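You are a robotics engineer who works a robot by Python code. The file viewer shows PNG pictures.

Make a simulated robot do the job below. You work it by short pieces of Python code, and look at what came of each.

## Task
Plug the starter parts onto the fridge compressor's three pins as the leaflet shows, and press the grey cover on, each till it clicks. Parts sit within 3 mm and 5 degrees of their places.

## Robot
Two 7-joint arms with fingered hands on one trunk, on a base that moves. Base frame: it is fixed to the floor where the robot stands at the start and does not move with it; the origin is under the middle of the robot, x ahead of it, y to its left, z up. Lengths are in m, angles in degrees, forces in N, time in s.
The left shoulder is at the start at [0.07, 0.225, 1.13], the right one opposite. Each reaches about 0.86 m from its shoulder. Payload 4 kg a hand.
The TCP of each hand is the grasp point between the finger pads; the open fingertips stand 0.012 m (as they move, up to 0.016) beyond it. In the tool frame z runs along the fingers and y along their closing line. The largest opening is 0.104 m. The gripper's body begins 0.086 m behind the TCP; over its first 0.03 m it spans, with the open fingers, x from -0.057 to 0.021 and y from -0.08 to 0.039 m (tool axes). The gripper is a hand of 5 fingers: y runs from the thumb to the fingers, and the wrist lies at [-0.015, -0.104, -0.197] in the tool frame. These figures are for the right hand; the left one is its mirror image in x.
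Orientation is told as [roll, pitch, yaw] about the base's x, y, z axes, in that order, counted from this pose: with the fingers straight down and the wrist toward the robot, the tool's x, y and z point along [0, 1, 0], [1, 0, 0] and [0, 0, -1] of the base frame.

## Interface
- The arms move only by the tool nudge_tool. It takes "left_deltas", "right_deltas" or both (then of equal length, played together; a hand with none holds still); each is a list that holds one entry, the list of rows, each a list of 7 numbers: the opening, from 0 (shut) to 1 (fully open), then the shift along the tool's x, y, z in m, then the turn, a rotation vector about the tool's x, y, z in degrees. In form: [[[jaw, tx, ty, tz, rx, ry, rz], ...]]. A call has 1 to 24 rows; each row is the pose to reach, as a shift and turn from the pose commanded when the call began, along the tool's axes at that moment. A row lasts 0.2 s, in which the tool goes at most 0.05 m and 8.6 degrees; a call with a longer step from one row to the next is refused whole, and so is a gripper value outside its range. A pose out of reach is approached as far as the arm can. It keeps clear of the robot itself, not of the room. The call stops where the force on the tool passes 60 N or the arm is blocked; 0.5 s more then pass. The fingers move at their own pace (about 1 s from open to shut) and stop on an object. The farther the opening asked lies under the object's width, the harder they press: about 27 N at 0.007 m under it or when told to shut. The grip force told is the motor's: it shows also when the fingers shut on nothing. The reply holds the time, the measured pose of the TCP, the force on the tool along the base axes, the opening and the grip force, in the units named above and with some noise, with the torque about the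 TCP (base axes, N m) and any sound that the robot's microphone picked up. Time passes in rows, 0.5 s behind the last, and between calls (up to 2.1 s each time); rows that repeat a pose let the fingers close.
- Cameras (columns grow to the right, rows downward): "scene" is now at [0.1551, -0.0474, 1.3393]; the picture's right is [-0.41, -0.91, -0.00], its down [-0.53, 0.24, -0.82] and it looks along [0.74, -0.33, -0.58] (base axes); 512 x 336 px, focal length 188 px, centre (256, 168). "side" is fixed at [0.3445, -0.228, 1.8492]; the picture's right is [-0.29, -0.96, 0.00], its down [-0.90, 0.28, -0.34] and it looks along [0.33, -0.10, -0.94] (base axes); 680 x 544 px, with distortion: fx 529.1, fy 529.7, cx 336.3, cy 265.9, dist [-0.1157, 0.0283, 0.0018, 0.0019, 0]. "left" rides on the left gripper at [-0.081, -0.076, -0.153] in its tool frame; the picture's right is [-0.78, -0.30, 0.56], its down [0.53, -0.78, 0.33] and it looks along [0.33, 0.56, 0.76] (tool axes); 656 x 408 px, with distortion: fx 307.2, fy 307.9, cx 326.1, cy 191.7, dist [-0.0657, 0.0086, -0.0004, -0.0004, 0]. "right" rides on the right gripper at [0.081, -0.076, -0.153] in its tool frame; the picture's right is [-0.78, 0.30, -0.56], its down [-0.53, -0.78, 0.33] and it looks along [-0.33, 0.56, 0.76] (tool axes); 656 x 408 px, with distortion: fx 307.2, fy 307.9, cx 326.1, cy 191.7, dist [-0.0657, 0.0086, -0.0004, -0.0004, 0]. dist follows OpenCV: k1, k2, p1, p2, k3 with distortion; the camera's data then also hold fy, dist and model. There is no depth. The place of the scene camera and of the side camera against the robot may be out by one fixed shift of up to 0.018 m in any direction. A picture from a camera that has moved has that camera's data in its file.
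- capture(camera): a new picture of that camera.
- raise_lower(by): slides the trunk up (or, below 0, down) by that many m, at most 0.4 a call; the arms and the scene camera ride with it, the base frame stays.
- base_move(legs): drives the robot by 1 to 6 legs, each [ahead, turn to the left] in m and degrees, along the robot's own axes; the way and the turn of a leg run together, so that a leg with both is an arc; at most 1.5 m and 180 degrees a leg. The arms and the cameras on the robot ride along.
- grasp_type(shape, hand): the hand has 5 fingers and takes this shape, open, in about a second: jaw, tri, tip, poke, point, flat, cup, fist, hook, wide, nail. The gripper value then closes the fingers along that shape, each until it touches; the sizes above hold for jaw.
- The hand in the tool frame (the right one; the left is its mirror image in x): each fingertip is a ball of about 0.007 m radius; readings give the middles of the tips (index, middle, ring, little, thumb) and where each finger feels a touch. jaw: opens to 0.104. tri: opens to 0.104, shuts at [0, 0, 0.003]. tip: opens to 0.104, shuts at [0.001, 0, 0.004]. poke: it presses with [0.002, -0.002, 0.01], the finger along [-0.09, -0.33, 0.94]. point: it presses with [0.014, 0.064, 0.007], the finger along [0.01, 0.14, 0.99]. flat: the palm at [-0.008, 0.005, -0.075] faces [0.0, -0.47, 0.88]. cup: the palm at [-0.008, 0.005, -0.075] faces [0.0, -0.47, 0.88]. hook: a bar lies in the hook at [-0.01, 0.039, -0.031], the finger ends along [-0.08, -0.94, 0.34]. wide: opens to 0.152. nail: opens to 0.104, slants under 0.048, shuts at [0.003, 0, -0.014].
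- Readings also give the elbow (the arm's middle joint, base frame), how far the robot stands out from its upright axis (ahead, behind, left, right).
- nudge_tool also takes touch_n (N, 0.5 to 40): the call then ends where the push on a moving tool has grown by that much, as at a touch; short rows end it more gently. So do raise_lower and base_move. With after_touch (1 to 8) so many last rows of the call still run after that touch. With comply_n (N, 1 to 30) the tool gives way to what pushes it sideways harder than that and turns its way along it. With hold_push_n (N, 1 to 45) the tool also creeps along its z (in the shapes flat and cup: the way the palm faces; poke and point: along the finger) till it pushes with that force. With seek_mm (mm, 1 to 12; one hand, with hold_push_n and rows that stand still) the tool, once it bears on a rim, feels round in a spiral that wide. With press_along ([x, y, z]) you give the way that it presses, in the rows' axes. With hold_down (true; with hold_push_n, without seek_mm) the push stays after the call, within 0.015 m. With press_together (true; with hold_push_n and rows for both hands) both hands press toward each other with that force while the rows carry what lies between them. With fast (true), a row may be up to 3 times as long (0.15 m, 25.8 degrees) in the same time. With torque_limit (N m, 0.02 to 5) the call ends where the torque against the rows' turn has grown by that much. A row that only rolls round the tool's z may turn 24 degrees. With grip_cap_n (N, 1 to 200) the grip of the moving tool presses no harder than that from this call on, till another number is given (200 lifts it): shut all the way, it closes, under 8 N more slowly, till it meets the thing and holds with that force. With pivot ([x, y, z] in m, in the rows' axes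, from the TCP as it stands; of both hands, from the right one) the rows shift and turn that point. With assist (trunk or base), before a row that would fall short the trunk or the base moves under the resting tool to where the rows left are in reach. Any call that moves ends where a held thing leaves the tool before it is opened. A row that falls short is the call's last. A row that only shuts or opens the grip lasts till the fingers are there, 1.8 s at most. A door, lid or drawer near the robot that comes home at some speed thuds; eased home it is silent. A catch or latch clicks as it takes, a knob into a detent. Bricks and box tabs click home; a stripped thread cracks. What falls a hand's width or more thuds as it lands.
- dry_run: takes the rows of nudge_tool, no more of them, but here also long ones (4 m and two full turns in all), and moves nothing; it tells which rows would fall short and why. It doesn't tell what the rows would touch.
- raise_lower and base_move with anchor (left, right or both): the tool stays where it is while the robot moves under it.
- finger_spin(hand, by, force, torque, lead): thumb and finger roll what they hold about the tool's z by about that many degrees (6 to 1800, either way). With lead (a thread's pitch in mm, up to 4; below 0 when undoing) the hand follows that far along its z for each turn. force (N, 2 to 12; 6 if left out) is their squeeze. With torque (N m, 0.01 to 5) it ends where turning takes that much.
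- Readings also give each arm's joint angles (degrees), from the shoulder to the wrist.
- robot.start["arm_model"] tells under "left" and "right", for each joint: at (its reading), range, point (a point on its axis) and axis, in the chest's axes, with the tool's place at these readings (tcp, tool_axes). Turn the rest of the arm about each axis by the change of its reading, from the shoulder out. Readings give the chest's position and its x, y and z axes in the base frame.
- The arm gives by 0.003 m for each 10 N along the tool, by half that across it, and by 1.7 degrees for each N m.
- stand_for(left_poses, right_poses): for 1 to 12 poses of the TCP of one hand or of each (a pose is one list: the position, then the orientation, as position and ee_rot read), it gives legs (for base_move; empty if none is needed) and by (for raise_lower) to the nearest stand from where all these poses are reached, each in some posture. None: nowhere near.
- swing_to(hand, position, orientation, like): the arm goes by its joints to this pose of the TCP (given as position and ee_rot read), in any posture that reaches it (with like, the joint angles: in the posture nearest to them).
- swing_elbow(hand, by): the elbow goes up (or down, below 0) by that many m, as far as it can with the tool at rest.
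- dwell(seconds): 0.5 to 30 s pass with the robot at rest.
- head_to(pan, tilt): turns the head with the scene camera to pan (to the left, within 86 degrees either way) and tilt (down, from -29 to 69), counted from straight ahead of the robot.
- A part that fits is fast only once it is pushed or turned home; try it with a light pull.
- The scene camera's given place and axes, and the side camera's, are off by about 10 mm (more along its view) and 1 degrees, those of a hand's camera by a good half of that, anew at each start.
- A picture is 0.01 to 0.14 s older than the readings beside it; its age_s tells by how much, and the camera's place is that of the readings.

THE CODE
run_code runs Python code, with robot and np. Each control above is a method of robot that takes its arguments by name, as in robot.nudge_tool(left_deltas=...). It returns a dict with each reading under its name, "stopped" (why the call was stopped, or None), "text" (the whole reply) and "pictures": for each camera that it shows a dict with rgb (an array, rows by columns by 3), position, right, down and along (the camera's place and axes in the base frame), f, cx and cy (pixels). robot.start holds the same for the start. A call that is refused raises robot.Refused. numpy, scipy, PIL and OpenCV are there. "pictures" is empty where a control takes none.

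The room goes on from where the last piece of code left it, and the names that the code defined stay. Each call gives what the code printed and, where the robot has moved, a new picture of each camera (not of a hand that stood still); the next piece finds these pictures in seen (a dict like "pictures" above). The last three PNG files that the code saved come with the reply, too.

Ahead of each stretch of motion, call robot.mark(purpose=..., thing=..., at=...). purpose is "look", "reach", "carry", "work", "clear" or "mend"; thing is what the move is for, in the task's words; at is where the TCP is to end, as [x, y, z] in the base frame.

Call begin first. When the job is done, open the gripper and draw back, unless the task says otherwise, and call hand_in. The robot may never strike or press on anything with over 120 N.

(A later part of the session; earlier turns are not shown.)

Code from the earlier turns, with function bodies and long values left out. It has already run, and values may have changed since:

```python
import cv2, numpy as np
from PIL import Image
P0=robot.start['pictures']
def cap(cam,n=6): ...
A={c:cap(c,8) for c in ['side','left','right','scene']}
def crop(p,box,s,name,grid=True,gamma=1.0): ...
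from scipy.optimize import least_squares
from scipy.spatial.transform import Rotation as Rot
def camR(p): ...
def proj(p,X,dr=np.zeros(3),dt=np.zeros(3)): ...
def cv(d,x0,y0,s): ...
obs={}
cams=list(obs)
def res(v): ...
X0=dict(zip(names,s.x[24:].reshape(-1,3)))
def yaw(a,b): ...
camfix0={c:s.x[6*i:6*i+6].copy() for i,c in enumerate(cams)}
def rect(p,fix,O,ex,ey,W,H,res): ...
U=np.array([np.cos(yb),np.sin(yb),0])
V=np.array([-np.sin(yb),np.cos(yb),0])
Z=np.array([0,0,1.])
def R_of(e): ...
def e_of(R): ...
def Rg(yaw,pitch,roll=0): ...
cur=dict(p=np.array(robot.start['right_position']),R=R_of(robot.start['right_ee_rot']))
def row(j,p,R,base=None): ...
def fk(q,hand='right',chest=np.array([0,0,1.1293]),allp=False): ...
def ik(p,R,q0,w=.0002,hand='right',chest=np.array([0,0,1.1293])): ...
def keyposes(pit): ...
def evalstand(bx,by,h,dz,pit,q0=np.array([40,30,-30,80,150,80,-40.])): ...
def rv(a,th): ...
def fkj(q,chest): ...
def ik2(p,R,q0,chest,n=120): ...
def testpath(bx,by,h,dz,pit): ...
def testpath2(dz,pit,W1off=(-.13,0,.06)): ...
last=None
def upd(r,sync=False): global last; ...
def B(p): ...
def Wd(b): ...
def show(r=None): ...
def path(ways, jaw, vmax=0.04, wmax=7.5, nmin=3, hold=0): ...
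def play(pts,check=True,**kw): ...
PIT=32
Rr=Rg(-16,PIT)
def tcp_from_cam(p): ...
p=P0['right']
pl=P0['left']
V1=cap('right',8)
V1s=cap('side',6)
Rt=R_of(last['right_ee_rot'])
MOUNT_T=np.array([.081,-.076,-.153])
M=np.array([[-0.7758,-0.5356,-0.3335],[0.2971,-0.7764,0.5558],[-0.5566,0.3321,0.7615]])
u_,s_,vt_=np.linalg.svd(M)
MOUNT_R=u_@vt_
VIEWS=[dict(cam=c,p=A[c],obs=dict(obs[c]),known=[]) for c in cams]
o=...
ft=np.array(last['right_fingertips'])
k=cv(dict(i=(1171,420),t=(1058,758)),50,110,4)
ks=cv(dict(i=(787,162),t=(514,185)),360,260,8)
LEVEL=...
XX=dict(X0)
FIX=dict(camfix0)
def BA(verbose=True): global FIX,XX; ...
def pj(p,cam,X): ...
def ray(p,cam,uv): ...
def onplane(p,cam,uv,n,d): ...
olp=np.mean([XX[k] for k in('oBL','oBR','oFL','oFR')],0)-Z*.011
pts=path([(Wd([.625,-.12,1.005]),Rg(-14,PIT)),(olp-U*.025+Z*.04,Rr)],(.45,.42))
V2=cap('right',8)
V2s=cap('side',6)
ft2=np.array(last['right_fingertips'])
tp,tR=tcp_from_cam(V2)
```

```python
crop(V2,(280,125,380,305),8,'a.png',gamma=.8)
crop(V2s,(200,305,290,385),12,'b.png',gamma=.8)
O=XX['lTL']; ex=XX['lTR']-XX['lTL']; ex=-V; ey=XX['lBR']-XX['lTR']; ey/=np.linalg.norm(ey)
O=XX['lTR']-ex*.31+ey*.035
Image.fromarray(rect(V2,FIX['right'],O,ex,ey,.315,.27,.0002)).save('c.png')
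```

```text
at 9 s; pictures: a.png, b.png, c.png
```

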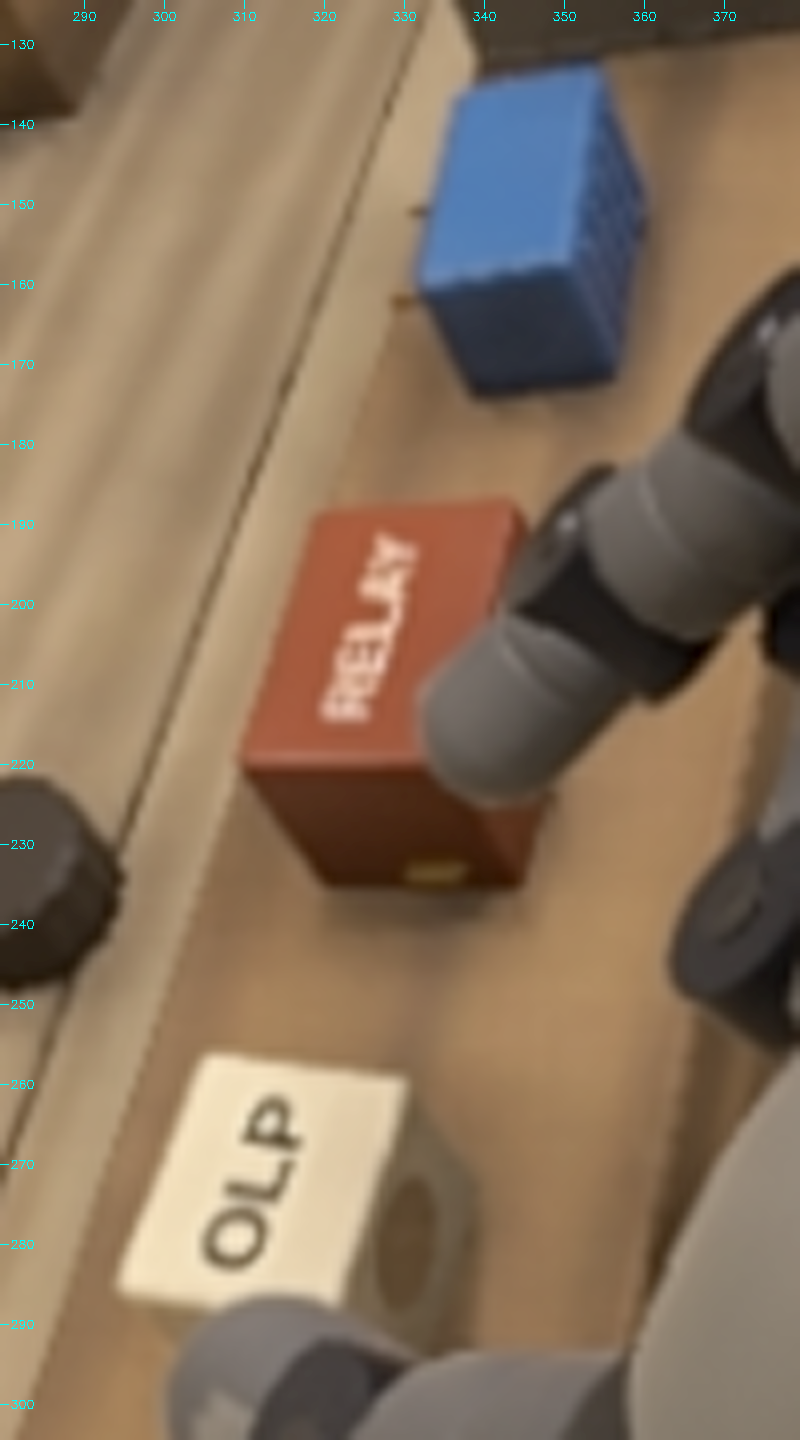

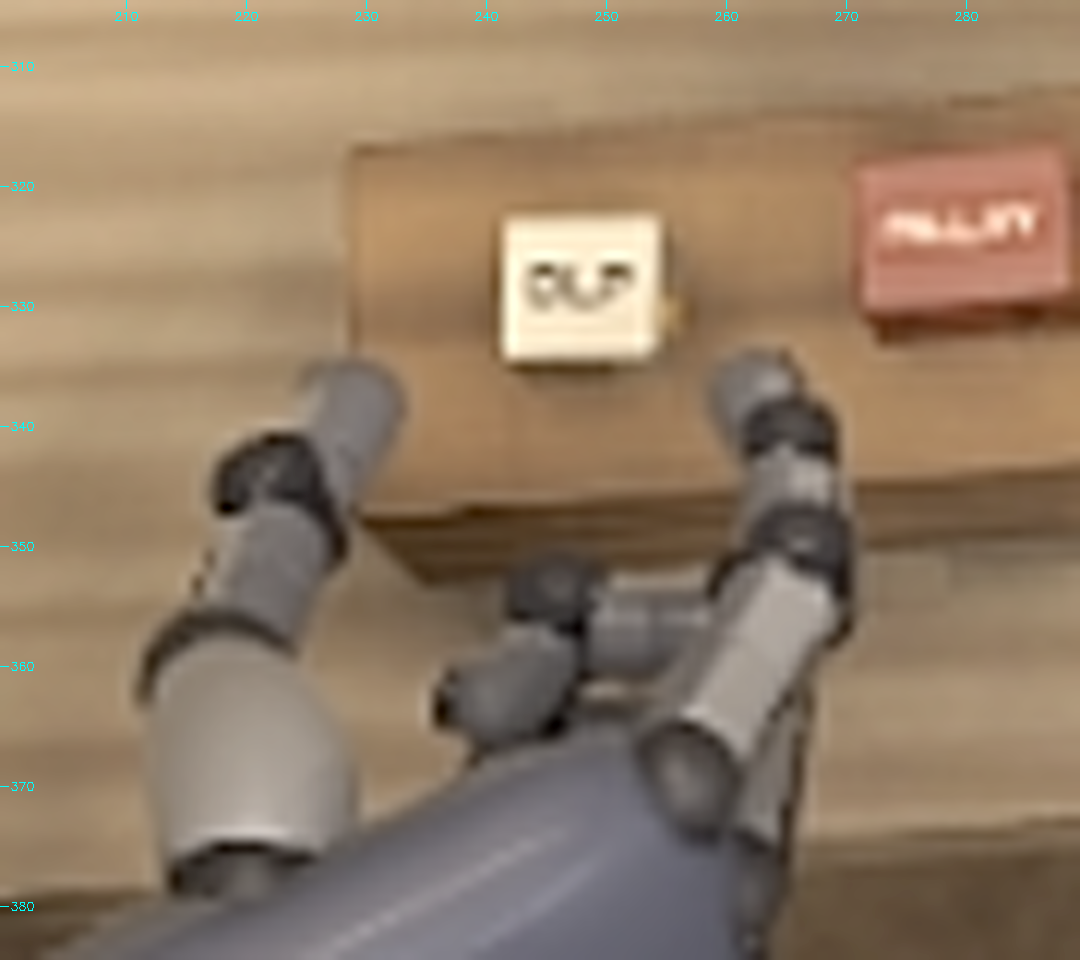

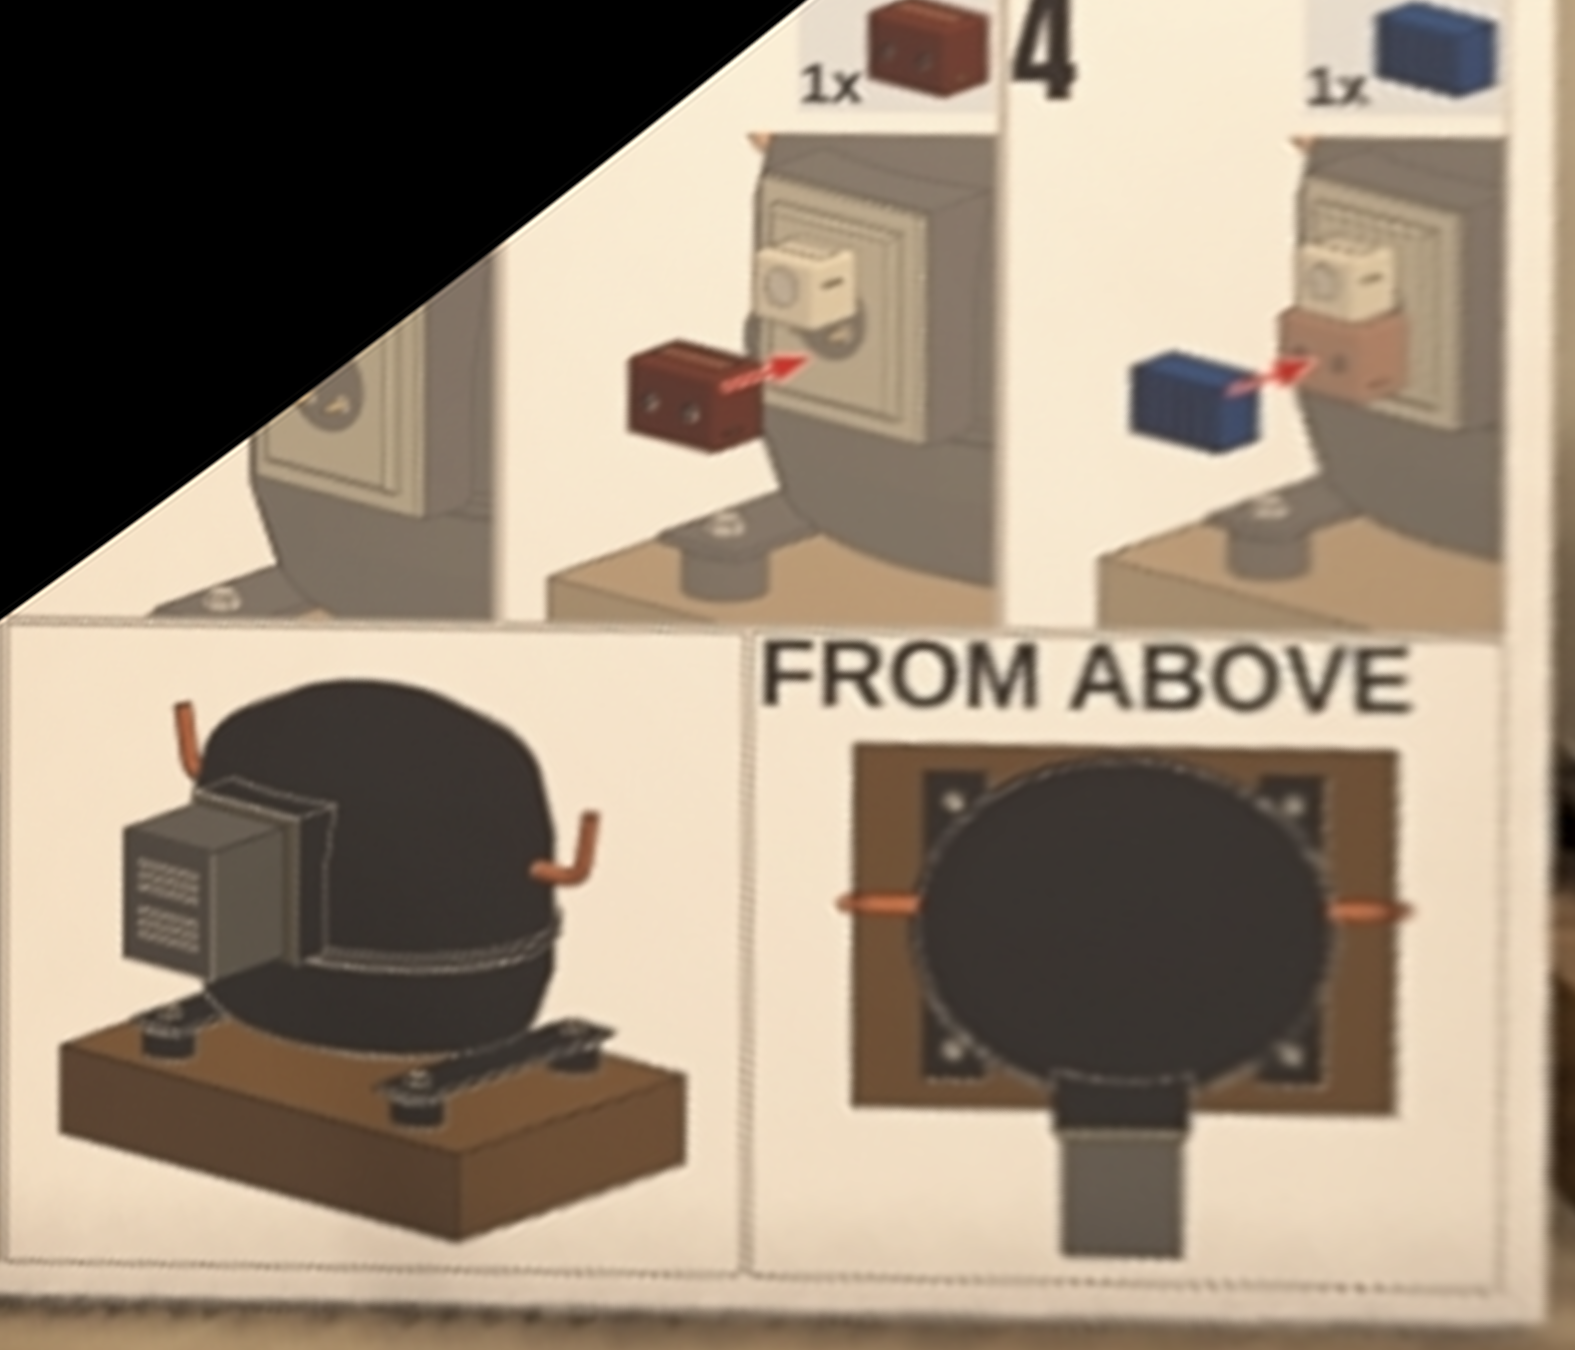

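```python
o=cv(dict(bBR=(455,95),bFR=(600,62),bFL=(567,266),bBL=(417,282),rBR=(316,512),rFR=(513,497),rBL=(241,763),oBR=(203,1053),oFR=(408,1079),oBL=(117,1290)),280,125,8)
o.update(cv(dict(cBL=(497,219),cBR=(562,82),cFR=(799,24),cFL=(757,163),cbFL=(838,437),sFR=(880,272),sbFR=(925,440),wFL=(287,387),wbFL=(347,496),wbFR=(543,92),lBR=(289,575),boL=(233,248),cap=(298,965)),220,40,5))
tp,tR=tcp_from_cam(V2); k=cv(dict(i=(493,730),t=(275,1400)),280,125,8); ks=cv(dict(i=(758,397),t=(350,410)),200,305,12)
VIEWS.append(dict(cam='right',p=V2,obs=o,known=[(tp+tR@ft2[0],k['i'],.8),(tp+tR@ft2[4],k['t'],1.)]))
VIEWS.append(dict(cam='side',p=V2s,obs={},known=[(tp+tR@ft2[0],ks['i'],.5),(tp+tR@ft2[4],ks['t'],.5)]))
VIEWS[0]['obs'].pop('wFL',None); VIEWS[0]['obs'].pop('wFR',None)
BA()
O=XX['lTR']+V*.19+ey*.06
Image.fromarray(rect(V2,FIX['right'],O,-V,ey,.19,.08,.0001)).save('c.png')
```

```text
rms 0.5694607234001872
side [ 0.0924 -0.7683  0.3532] [-0.0032 -0.0028  0.0194] sd [0.16 0.16 0.06] [0.0027 0.0027 0.0013]
right [-0.0067 -0.0767 -0.4344] [-0.0035 -0.0015  0.0016] sd [0.06 0.05 0.04] [0.0004 0.0006 0.0011]
left [-0.5782 -0.3626  0.1827] [ 0.005   0.0007 -0.0034] sd [0.23 0.2  0.14] [0.0019 0.002  0.0015]
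scene [0.7952 0.4821 0.4821] [-0.0082  0.0165  0.0003] sd [0.31 0.27 0.16] [0.0034 0.0039 0.0023]
  res 3 wFL [ 0.5 -1.1]
  res 4 known [ 0.1 -0.6]
  res 4 known [-0.1  0.8]
  res 5 known [ 1.4 -0.3]
  res 5 known [-0.7  0.1]
  res 6 known [-0.3 -1.2]
  res 6 known [0.  0.3]
  res 7 known [-0.1 -0.6]
  res 7 known [ 0.6 -0.2]
BL [ 0.771  -0.3315  0.9444] [0.0011 0.0008 0.0016]
BR [ 0.7712 -0.3937  0.9444] [0.001  0.001  0.0016]
TL [ 0.7707 -0.3316  1.0163] [0.001  0.0008 0.0013]
TR [ 0.7708 -0.3929  1.0163] [0.0009 0.0009 0.0013]
bBL [ 0.6466 -0.1017  0.8969] [0.0005 0.0006 0.0011]
bBR [ 0.65   -0.1355  0.8966] [0.0006 0.0007 0.0011]
bFL [ 0.6282 -0.103   0.896 ] [0.0005 0.0006 0.0011]
bFR [ 0.6306 -0.1372  0.8975] [0.0006 0.0007 0.0011]
boL [ 0.8103 -0.2842  0.8874] [0.0007 0.0007 0.0012]
boR [ 0.811  -0.44    0.8875] [0.0008 0.0009 0.0012]
cBL [ 0.6605 -0.166   0.9408] [0.0005 0.0007 0.001 ]
cBR [ 0.661  -0.221   0.9403] [0.0006 0.0007 0.0011]
cFL [ 0.6072 -0.1661  0.9409] [0.0005 0.0007 0.001 ]
cFR [ 0.6075 -0.221   0.9401] [0.0005 0.0007 0.001 ]
cap [ 0.7243 -0.0608  0.8337] [0.0007 0.0007 0.0014]
cbFL [ 0.6069 -0.1659  0.8767] [0.0005 0.0007 0.0011]
cbFR [ 0.6067 -0.2203  0.8768] [0.0011 0.0008 0.0023]
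lBL [0.8005 0.2184 0.8241] [0.0088 0.0044 0.0174]
lBR [ 0.7882 -0.1996  0.8262] [0.0008 0.0008 0.0013]
lTL [0.9488 0.2142 1.0845] [0.0025 0.0012 0.0025]
lTR [ 0.9385 -0.2037  1.0846] [0.002  0.0011 0.0025]
oBL [0.6436 0.0214 0.8957] [0.0006 0.0006 0.0011]
oBR [ 0.6423 -0.002   0.8959] [0.0005 0.0006 0.0011]
oFL [0.6219 0.0225 0.8961] [0.0007 0.0007 0.0015]
oFR [ 0.6208 -0.0008  0.8957] [0.0005 0.0006 0.0011]
pL [ 0.8787 -0.2341  1.0141] [0.0013 0.0006 0.0012]
pR [ 0.8789 -0.4892  1.0141] [0.0011 0.0011 0.0012]
pinL [ 0.7648 -0.3553  0.9775] [0.001  0.0008 0.0014]
pinR [ 0.765  -0.3685  0.9775] [0.001  0.0009 0.0014]
pinT [ 0.7652 -0.3619  0.9887] [0.0012 0.001  0.0016]
rBL [ 0.6467 -0.0323  0.8993] [0.0005 0.0006 0.0011]
rBR [ 0.6477 -0.065   0.8992] [0.0005 0.0006 0.0011]
rFL [ 0.6244 -0.0329  0.8984] [0.0006 0.0006 0.0014]
rFR [ 0.6249 -0.0655  0.8994] [0.0005 0.0006 0.0011]
sBL [0.6622 0.0505 0.8738] [0.0007 0.0007 0.0012]
sFL [0.6037 0.0496 0.8737] [0.0006 0.0007 0.0012]
sFR [ 0.6045 -0.2279  0.874 ] [0.0007 0.0008 0.0011]
sbFL [0.6036 0.0501 0.8226] [0.0007 0.0007 0.0011]
sbFR [ 0.6047 -0.2283  0.8229] [0.0006 0.0007 0.0011]
wFL [ 0.7843 -0.2392  0.8635] [0.0007 0.0006 0.0012]
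wFR [ 0.7916 -0.4917  0.8583] [0.0034 0.0054 0.006 ]
wbFL [ 0.7842 -0.2382  0.8225] [0.0007 0.0007 0.0011]
wbFR [ 0.7853 -0.4868  0.8225] [0.0007 0.0009 0.0012]
at 9 s; pictures: c.png
```

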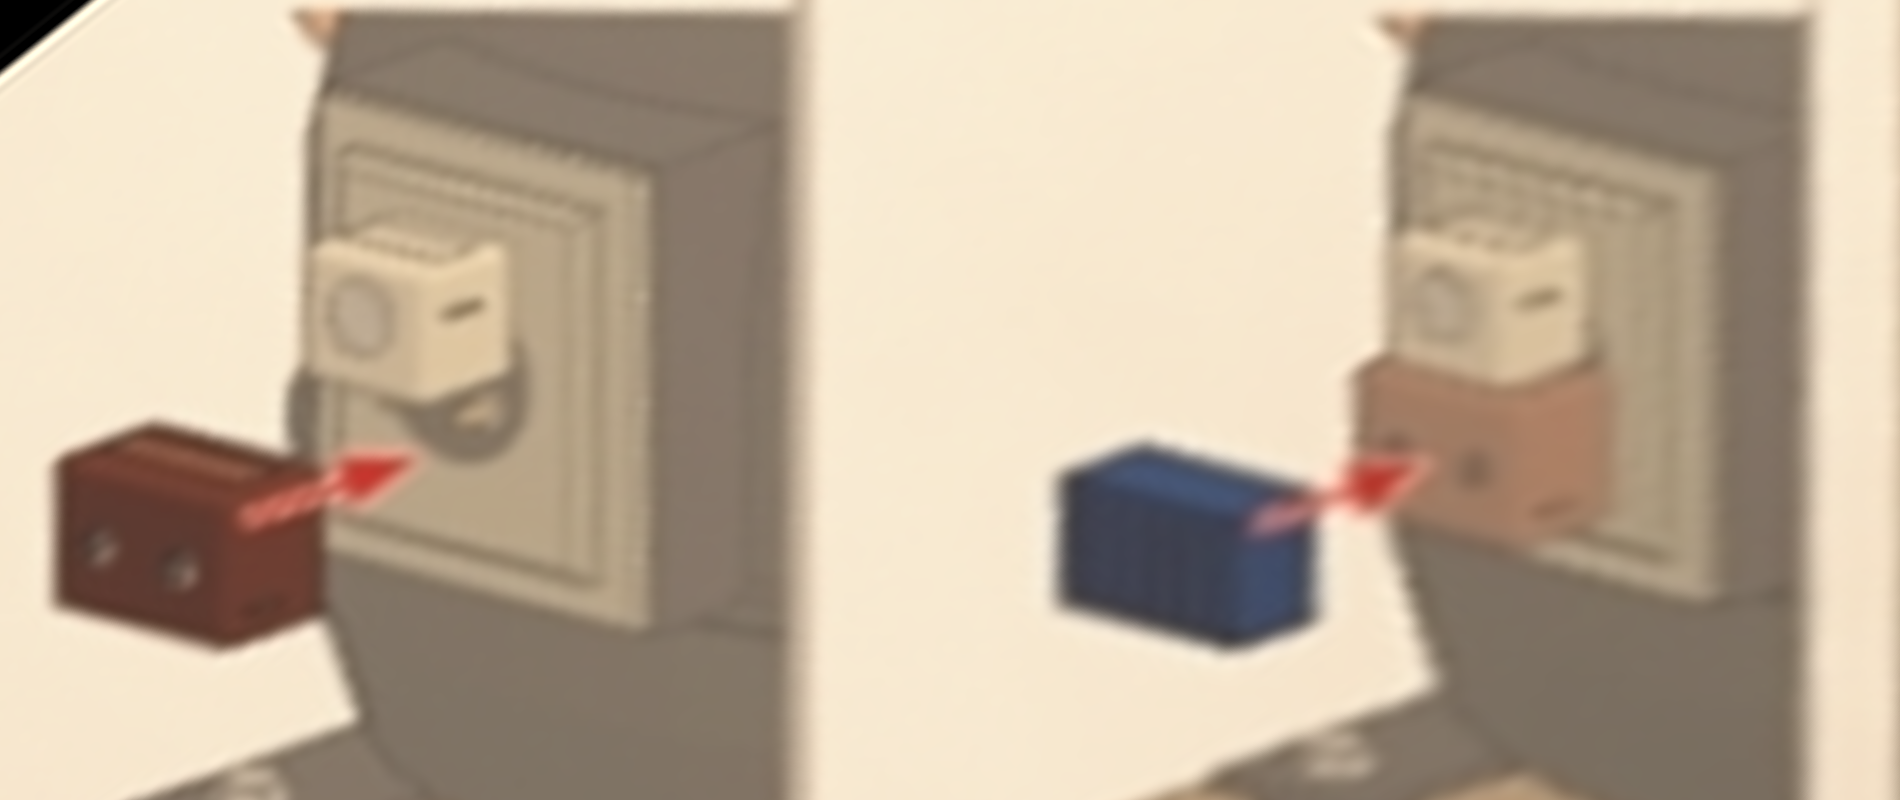

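```python
for nm,uv,vv in [('relay bottom BL',(324,886),-.0322),('relay bottom FL',(523,886),-.0327),('blue b BL',(472,398),-.1016),('blue b FL',(615,381),-.103)]:
    print(nm,B(onplane(V2,'right',cv(dict(a=uv),280,125,8)['a'],V,vv)))
def sync(n=1):
    p=robot.capture(camera='right')['pictures']['right']; cur['p'],cur['R']=tcp_from_cam(p); return B(cur['p']),e_of(cur['R'])
print(sync())
TIP=np.array([0.0003,0,.0035])
Ro=Rg(-15.5,PIT); g=Wd([.6317,.0101,.8855]); T=g-Ro@TIP
robot.mark(purpose='reach',thing='OLP (overload protector)',at=list(map(float,T)))
r=play(path([(T,Ro)],(.42,.36),vmax=.015))
V3=cap('right',8); V3s=cap('side',6); ft3=np.array(last['right_fingertips'])
tp,tR=tcp_from_cam(V3); print(B(tp),e_of(tR),B(tp+tR@ft3[0]),B(tp+tR@ft3[4]))
crop(V3,(270,170,410,330),8,'a.png',gamma=.8)
crop(V3s,(200,305,290,385),12,'b.png',gamma=.8)
```

```text
relay bottom BL [ 0.6467 -0.0322  0.8765]
relay bottom FL [ 0.6239 -0.0327  0.8768]
blue b BL [ 0.6466 -0.1016  0.877 ]
blue b FL [ 0.6283 -0.103   0.8768]
(array([0.6054, 0.0099, 0.9258]), array([  57.9759,   -0.0587, -105.9565]))
t 10.5 stopped None | uvz [0.6307 0.0082 0.8864] rot [58.1, -0.1, -105.4] | cmd [0.6286 0.0103 0.8871] | F uvz [0.  0.3 0.5] T [0.02, 0.0, 0.01] open 0.0394 grip 0.1 q [32.7, -1.9, -46.7, 76.4, -44.6, -106.7, 155.4]
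   extra {"right joints allow a turn about the tool's z of": [30.0, -360.0]}
[0.6309 0.0095 0.8864] [  58.0898   -0.0939 -105.5124] [ 0.6327 -0.0169  0.884 ] [0.6351 0.0363 0.8853]
at 11 s; pictures: scene, right, side, a.png, b.png
```

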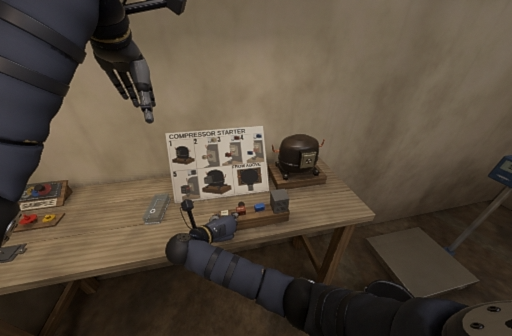

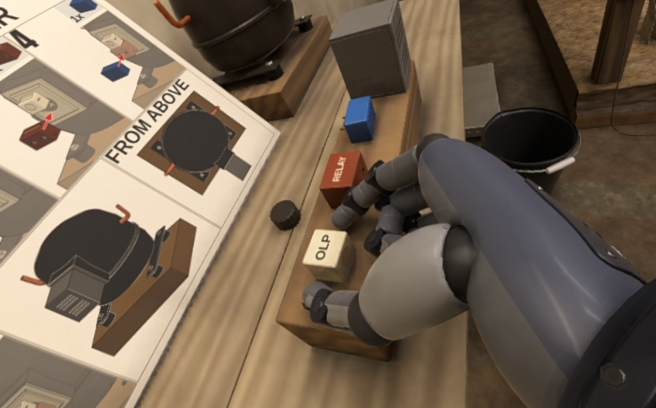

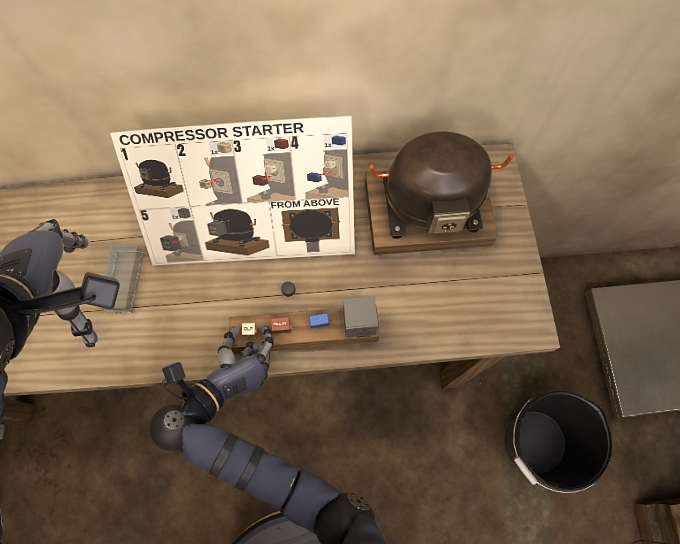

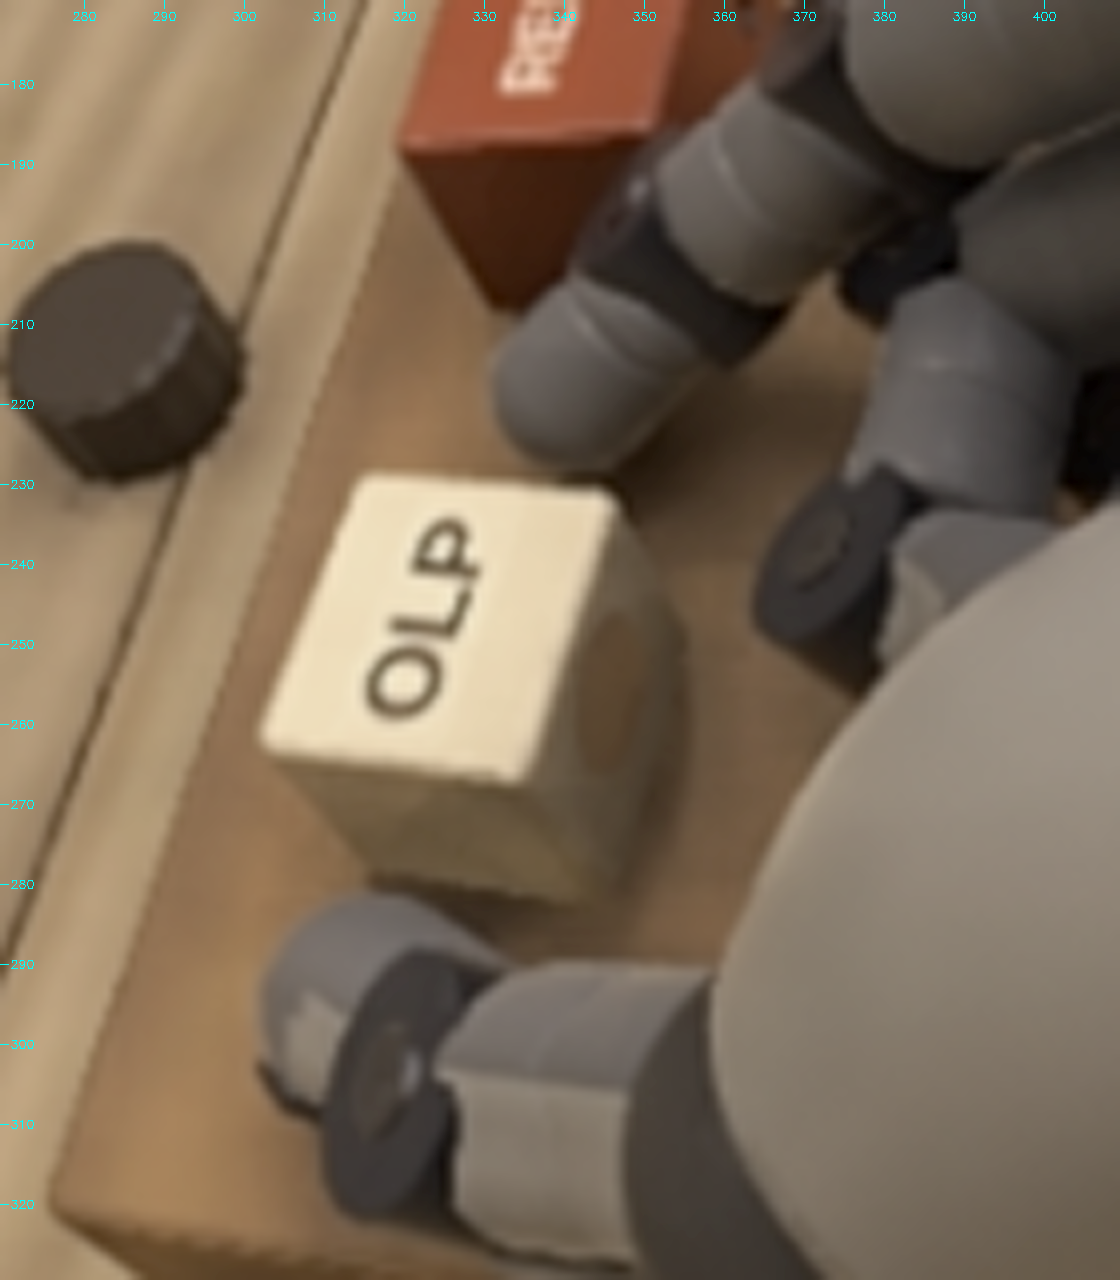

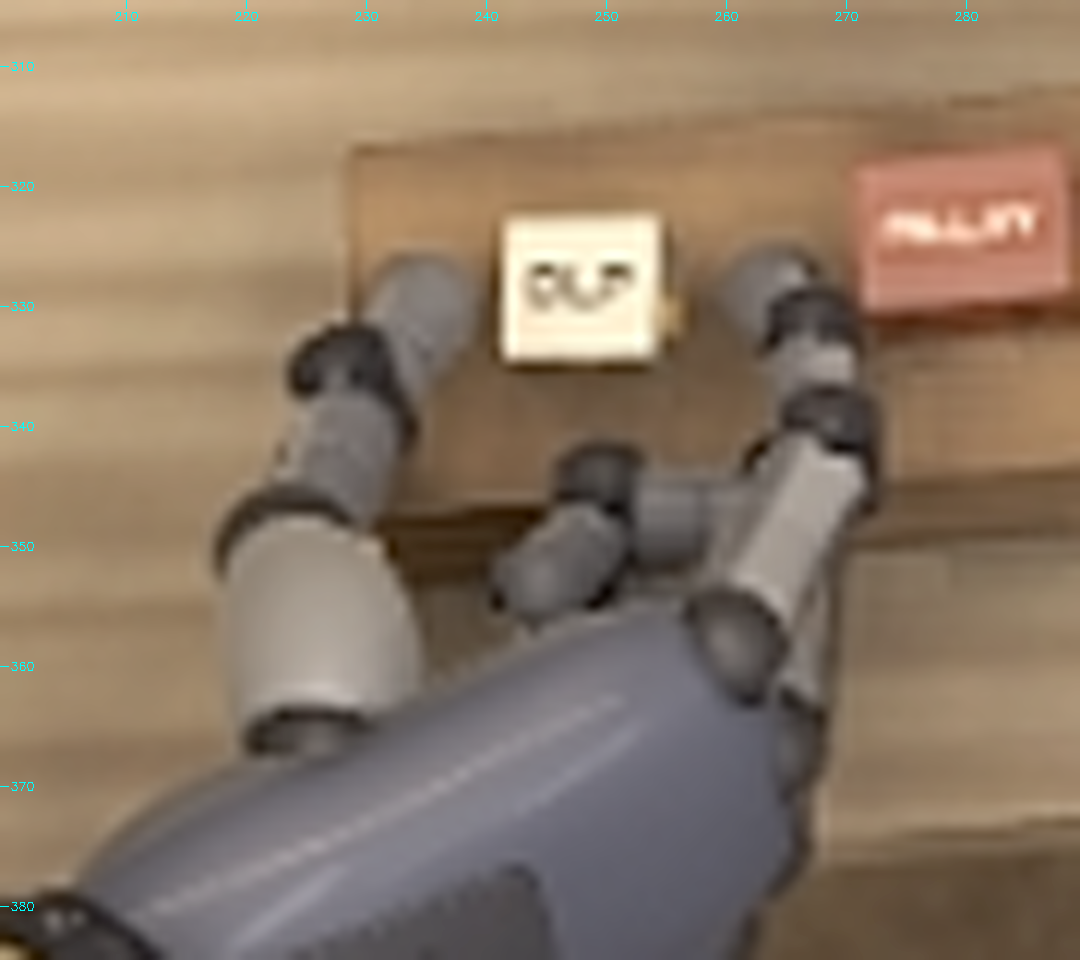

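```python
T=cur['p']+Wd([-.0015,.0006,.0006])
r=play([(.28,T,cur['R']),(0,T,cur['R']),(0,T,cur['R'])],check=False)
print(r['text'])
V4=cap('right',8); V4s=cap('side',6); ft4=np.array(last['right_fingertips'])
tp,tR=tcp_from_cam(V4); print(B(tp),e_of(tR),B(tp+tR@ft4[0]),B(tp+tR@ft4[4]))
crop(V4,(280,195,390,315),10,'a.png',gamma=.8)
crop(V4s,(200,305,290,385),12,'b.png',gamma=.8)
```

```text
t 12.4 stopped None | uvz [0.6315 0.0071 0.8885] rot [58.1, -0.1, -105.3] | cmd [0.6271 0.0109 0.8877] | F uvz [ 0.4 -0.   0.9] T [0.02, 0.0, 0.0] open 0.0169 grip 26.8 q [32.6, -1.9, -46.7, 76.7, -44.7, -106.9, 155.2]
   extra {'left_mean force': [-0.42, 0.14, 0.11], 'right_mean force': [-0.01, -0.01, 0.05], 'right_touch': [[0.0006, 0.0131, 0.0035], None, None, None, [-0.0007, -0.0107, 0.0028]], "right joints allow a turn about the tool's z of": [30.0, -360.0]}
clock: 12.4
left_position: [0.6112, 0.002, 1.2833]
left_ee_rot: [0.0, 0.0, 0.0]
left_wrist_force: [0.0, 0.7, 1.1]
left_mean force: [-0.42, 0.14, 0.11]
left_torque: [-0.01, -0.02, 0.04]
left_opening: 0.1039
left_grasp_force: 0.0
left_shape: jaw
left_fingertips: [[-0.0063, 0.0582, 0.0026], [0.0114, 0.0596, 0.004], [0.0281, 0.0602, 0.0005], [0.0434, 0.0571, -0.0195], [-0.0005, -0.059, 0.0025]]
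left_joint angles: [94.7, -2.6, -38.6, 67.8, 34.1, -115.1, 41.0]
left_elbow: [0.3993, 0.1979, 1.2526]
right_position: [0.6181, -0.1298, 0.8885]
right_ee_rot: [58.1, -0.1, -105.3]
right_wrist_force: [0.4, -0.1, 0.9]
right_mean force: [-0.01, -0.01, 0.05]
right_torque: [0.02, 0.0, 0.0]
right_opening: 0.0169
right_grasp_force: 26.8
right_shape: tip
right_fingertips: [[0.0003, 0.0159, 0.0037], [-0.009, -0.004, -0.0546], [-0.0249, -0.0076, -0.0614], [-0.036, -0.0083, -0.0668], [0.0001, -0.0163, 0.0031]]
right_touch: [[0.0006, 0.0131, 0.0035], -, -, -, [-0.0007, -0.0107, 0.0028]]
right_joint angles: [32.6, -1.9, -46.7, 76.7, -44.7, -106.9, 155.2]
right_elbow: [0.2589, -0.2005, 0.9402]
right joints allow a turn about the tool's z of: [30.0, -360.0]
trunk travel left (down, up): [-0.705, 0.235]
robot x, y, heading: [-0.0014, -0.0011, -0.1]
stands out: [0.687, 0.27, 0.308, 0.308]
chest position: [-0.0003, -0.0002, 1.2105]
chest axes: [[1.0, 0.0, -0.0002], [0.0, 1.0, 0.0], [0.0002, 0.0, 1.0]]
head pan, tilt: [-24.2, 35.2]
[0.6302 0.0094 0.8863] [  58.1352   -0.0334 -105.5688] [ 0.6326 -0.0066  0.8846] [0.6337 0.0256 0.8847]
at 12 s; pictures: scene, right, side, a.png, b.png
```

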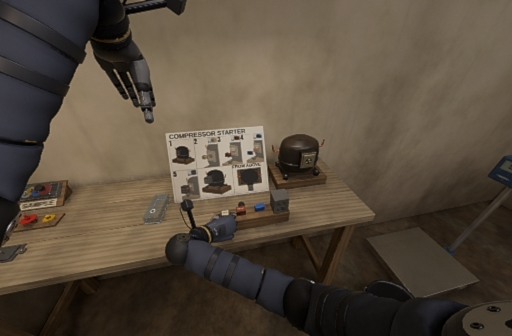

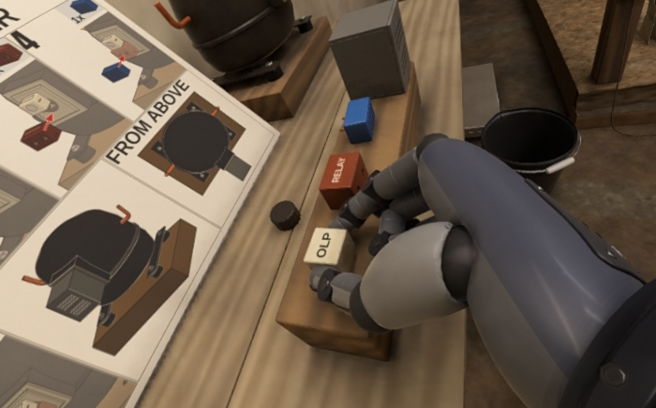

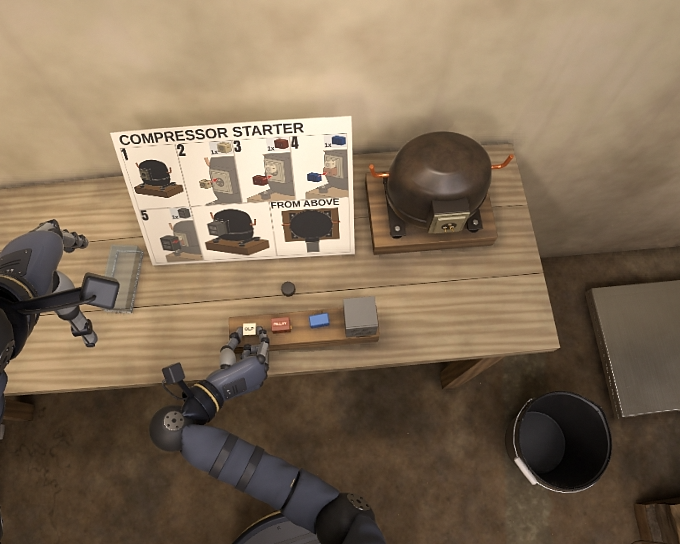

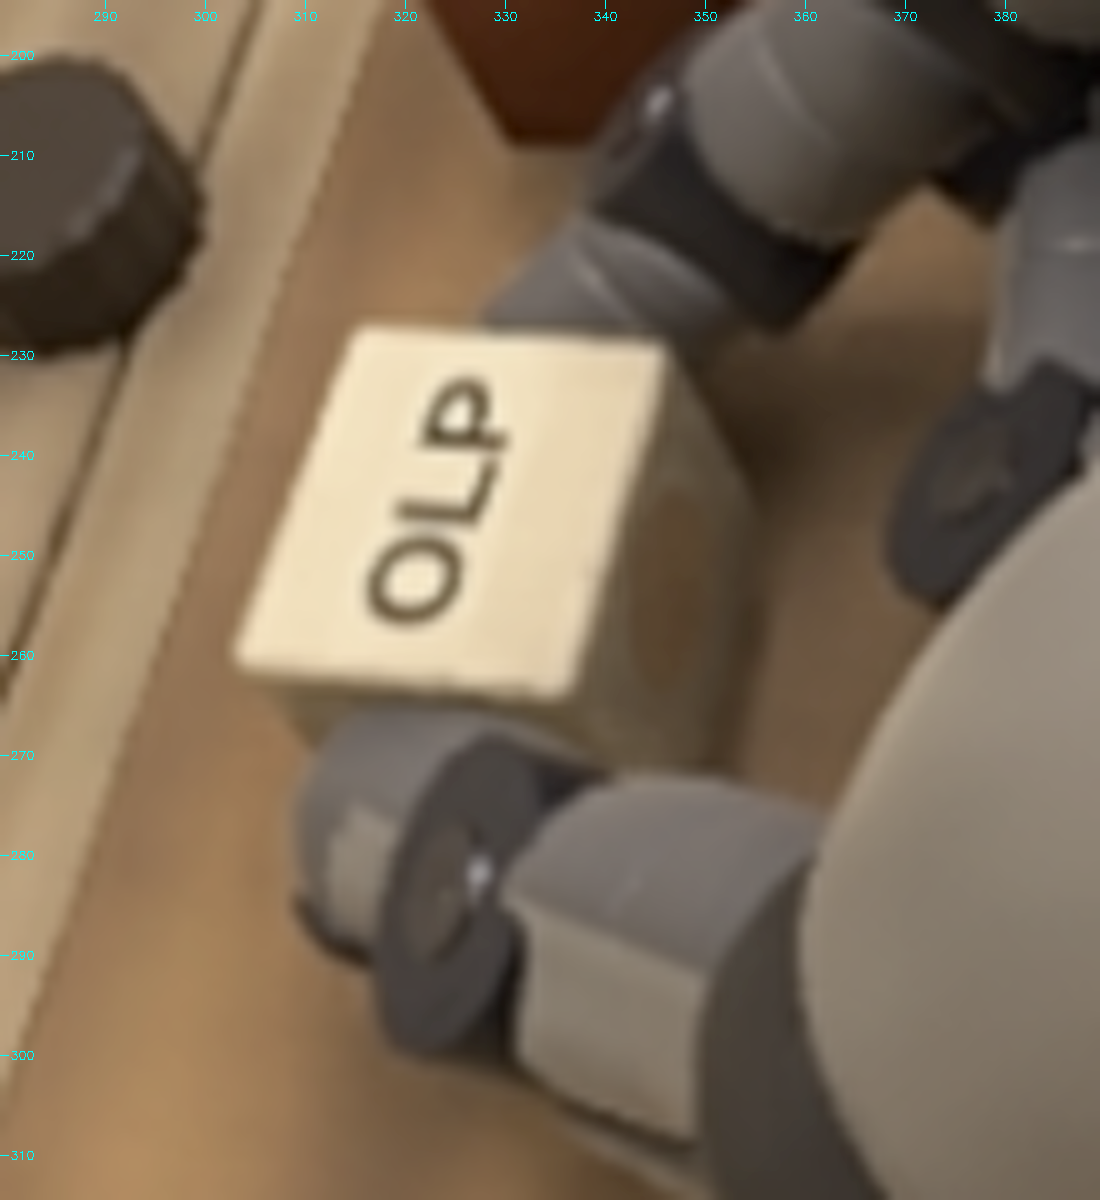

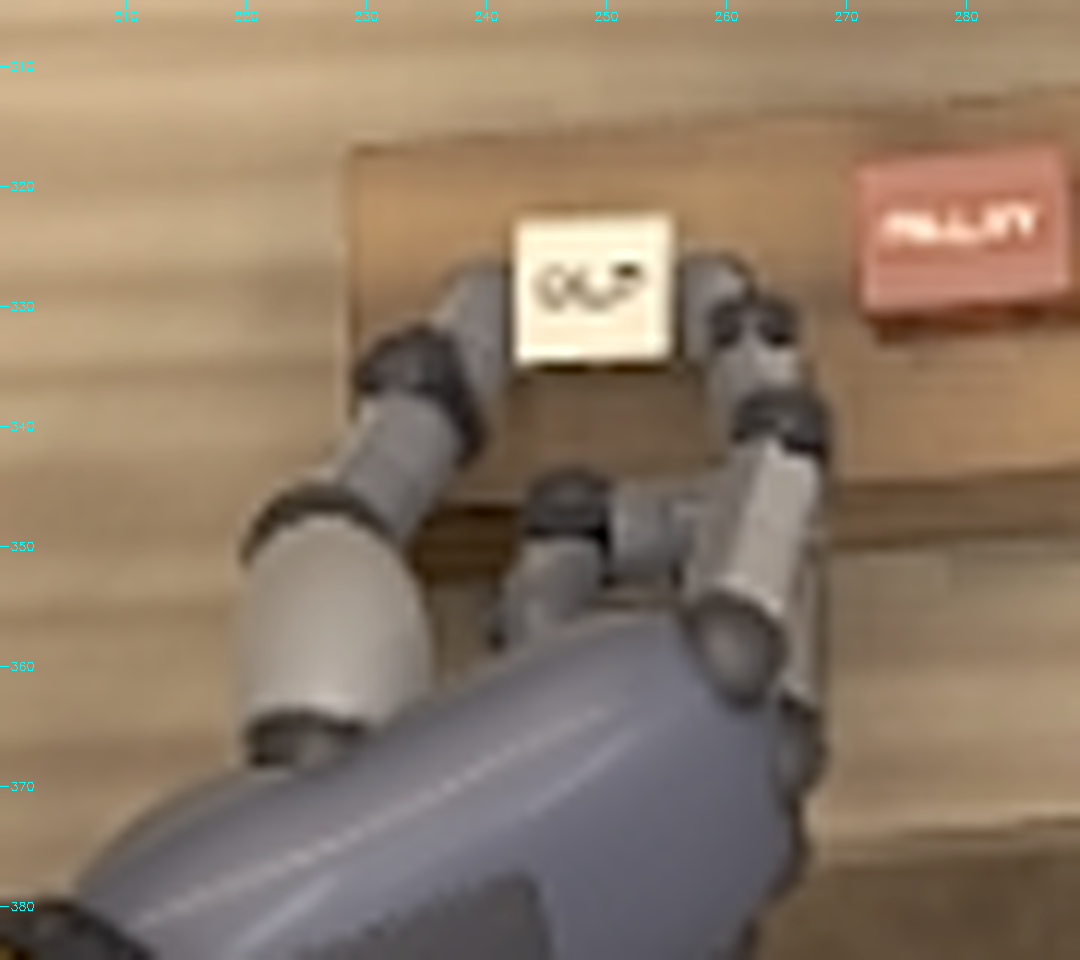

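```python
from scipy.ndimage import map_coordinates, gaussian_filter
def edge_pts(p,cam,a,b,t0=.15,t1=.85,n=12,rad=2.5,sign=0):
    # subpixel edge points near the projected 3D segment a-b
    ts=np.linspace(t0,t1,n); X=a+(b-a)*ts[:,None]; uv=pj(p,cam,X); d=pj(p,cam,X+(b-a)*.01)-uv; d/=np.linalg.norm(d,axis=1)[:,None]; nn=np.c_[-d[:,1],d[:,0]]
    im=p['rgb'].astype(float); s=np.arange(-rad,rad+.01,.1); out=[]
    for q,m,dd in zip(uv,nn,d):
        prof=0
        for o in(-.6,0,.6):
            c=q+dd*o+s[:,None]*m
            prof=prof+np.array([map_coordinates(im[...,k],[c[:,1],c[:,0]],order=1) for k in range(3)]).T/3
        g=np.gradient(gaussian_filter(prof,(4,0),mode='nearest'),axis=0); mag=np.linalg.norm(g,axis=1)
        if sign: mag=mag*(np.sign(g.sum(1))==sign)
        i=np.argmax(mag); w=np.clip(mag-mag[i]*.6,0,None)*(abs(s-s[i])<1.2)
        out.append(q+m*(w@s/max(w.sum(),1e-9)))
    return np.array(out),ts
def fit_edges(items,model,x0,prior,it=3,rad=3):
    # items: (picture,cam,edge name,t0,t1); model(x,picture)->dict name:(a,b)
    x=np.array(x0,float); x0=np.array(x0,float); prior=np.array(prior,float)
    for k in range(it):
        D=[(p,c,e)+edge_pts(p,c,*model(x,p)[e],t0,t1,rad=rad if k==0 else 1.8) for p,c,e,t0,t1 in items]
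        def f(x,split=False):
            out=[]
            for p,c,e,pts,ts in D:
                a,b=model(x,p)[e]; X=a+(b-a)*ts[:,None]; uv=pj(p,c,X); d=pj(p,c,X+(b-a)*.01)-uv; d/=np.linalg.norm(d,axis=1)[:,None]
                out.append(((pts-uv)*np.c_[-d[:,1],d[:,0]]).sum(1))
            return out if split else np.r_[np.concatenate(out)/.5,(x-x0)/prior]
        s=least_squares(f,x,loss='soft_l1',x_scale=prior); x=s.x
    print('edge res',[(d[2],round(float(r.mean()),2),round(float(r.std()),2)) for d,r in zip(D,f(x,True))])
    return x,np.sqrt(np.diag(np.linalg.inv(s.jac.T@s.jac)))
BEN=np.array([U,V,Z]).T
def boxedges(c,R,d,w,h):
    C={}
    for t,sz in(('t',1),('b',-1)):
        for f,su in(('B',1),('F',-1)):
            for l,sv in(('L',1),('R',-1)): C[t+f+l]=c+R@np.array([su*d/2,sv*w/2,sz*h/2])
    E={}
    for t in 'tb':
        for f in 'BF': E[t+f]=(C[t+f+'L'],C[t+f+'R'])
        for l in 'LR': E[t+l]=(C[t+'B'+l],C[t+'F'+l])
    for f in 'BF':
        for l in 'LR': E[f+l]=(C['t'+f+l],C['b'+f+l])
    return E
def Rb(yaw,pitch=0,roll=0): return BEN@Rot.from_euler('ZYX',[yaw,pitch,roll],degrees=True).as_matrix()
def boxmodel(x,p=None): return boxedges(Wd(x[:3]),Rb(*x[3:6]),*x[6:9])
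def overlay(p,cam,E,box,s,name,gamma=.8,col=(255,0,0),pts=()):
    c=crop(p,box,s,None,gamma=gamma)
    for a,b in (E.values() if isinstance(E,dict) else E):
        q=(pj(p,cam,np.array([a,b]))-box[:2]+.5)*s; cv2.line(c,tuple(map(int,q[0])),tuple(map(int,q[1])),col,1)
    for P in pts:
        q=(pj(p,cam,P)[0]-box[:2]+.5)*s; cv2.circle(c,tuple(map(int,q)),3,(0,255,0),-1)
    if name: Image.fromarray(c).save(name)
    return c
it=[(V3,'right',e,.15,.85) for e in('tB','tF','tL','tR','bL','BL')]+[(V2,'right',e,.15,.85) for e in('tB','tR')]+[(V2,'right','tF',.4,.85)]+[(V2s,'side',e,.2,.8) for e in('tB','tF','tL','tR')]
xo,sd=fit_edges(it,boxmodel,[.632,.0103,.8865,-3,0,0,.022,.024,.020],[.003,.003,.003,3,.01,.01,.002,.002,.002]); print(xo,sd)
it=[(V4,'right',e,.15,.85) for e in('tB','tF','tL','tR')]+[(V4s,'side',e,.2,.8) for e in('tB','tF','tL','tR')]
x4,sd=fit_edges(it,boxmodel,xo+[0,-.001,0,0,0,0,0,0,0],[.003,.003,.0005,3,2,2,1e-5,1e-5,1e-5]); print(x4,sd)
overlay(V3,'right',boxmodel(xo),(280,195,390,315),10,'a.png'); overlay(V4,'right',boxmodel(x4),(280,195,390,315),10,'b.png');
```

```text
edge res [('tB', -0.08, 0.05), ('tF', -0.02, 0.05), ('tL', 0.17, 0.29), ('tR', 0.33, 0.05), ('bL', 0.01, 0.14), ('BL', -0.32, 0.47), ('tB', -0.1, 0.09), ('tR', -0.4, 0.09), ('tF', -0.03, 0.09), ('tB', 0.11, 0.01), ('tF', 0.13, 0.02), ('tL', 0.02, 0.05), ('tR', -0.0, 0.06)]
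[ 0.6325  0.0104  0.8849 -3.3513  0.0001 -0.0002  0.0216  0.0235  0.0205] [0.0002 0.0001 0.0003 0.4509 0.01   0.01   0.0001 0.0001 0.0003]
edge res [('tB', 0.0, 0.04), ('tF', -0.01, 0.1), ('tL', -0.0, 0.14), ('tR', 0.03, 0.11), ('tB', -0.01, 0.01), ('tF', 0.04, 0.07), ('tL', -0.08, 0.03), ('tR', -0.0, 0.07)]
[ 0.6319  0.009   0.8843 -1.7121  0.4146  1.0769  0.0216  0.0235  0.0205] [0.0002 0.0002 0.0002 0.5847 0.5831 0.577  0.     0.     0.    ]
at 12 s; pictures: a.png, b.png
```

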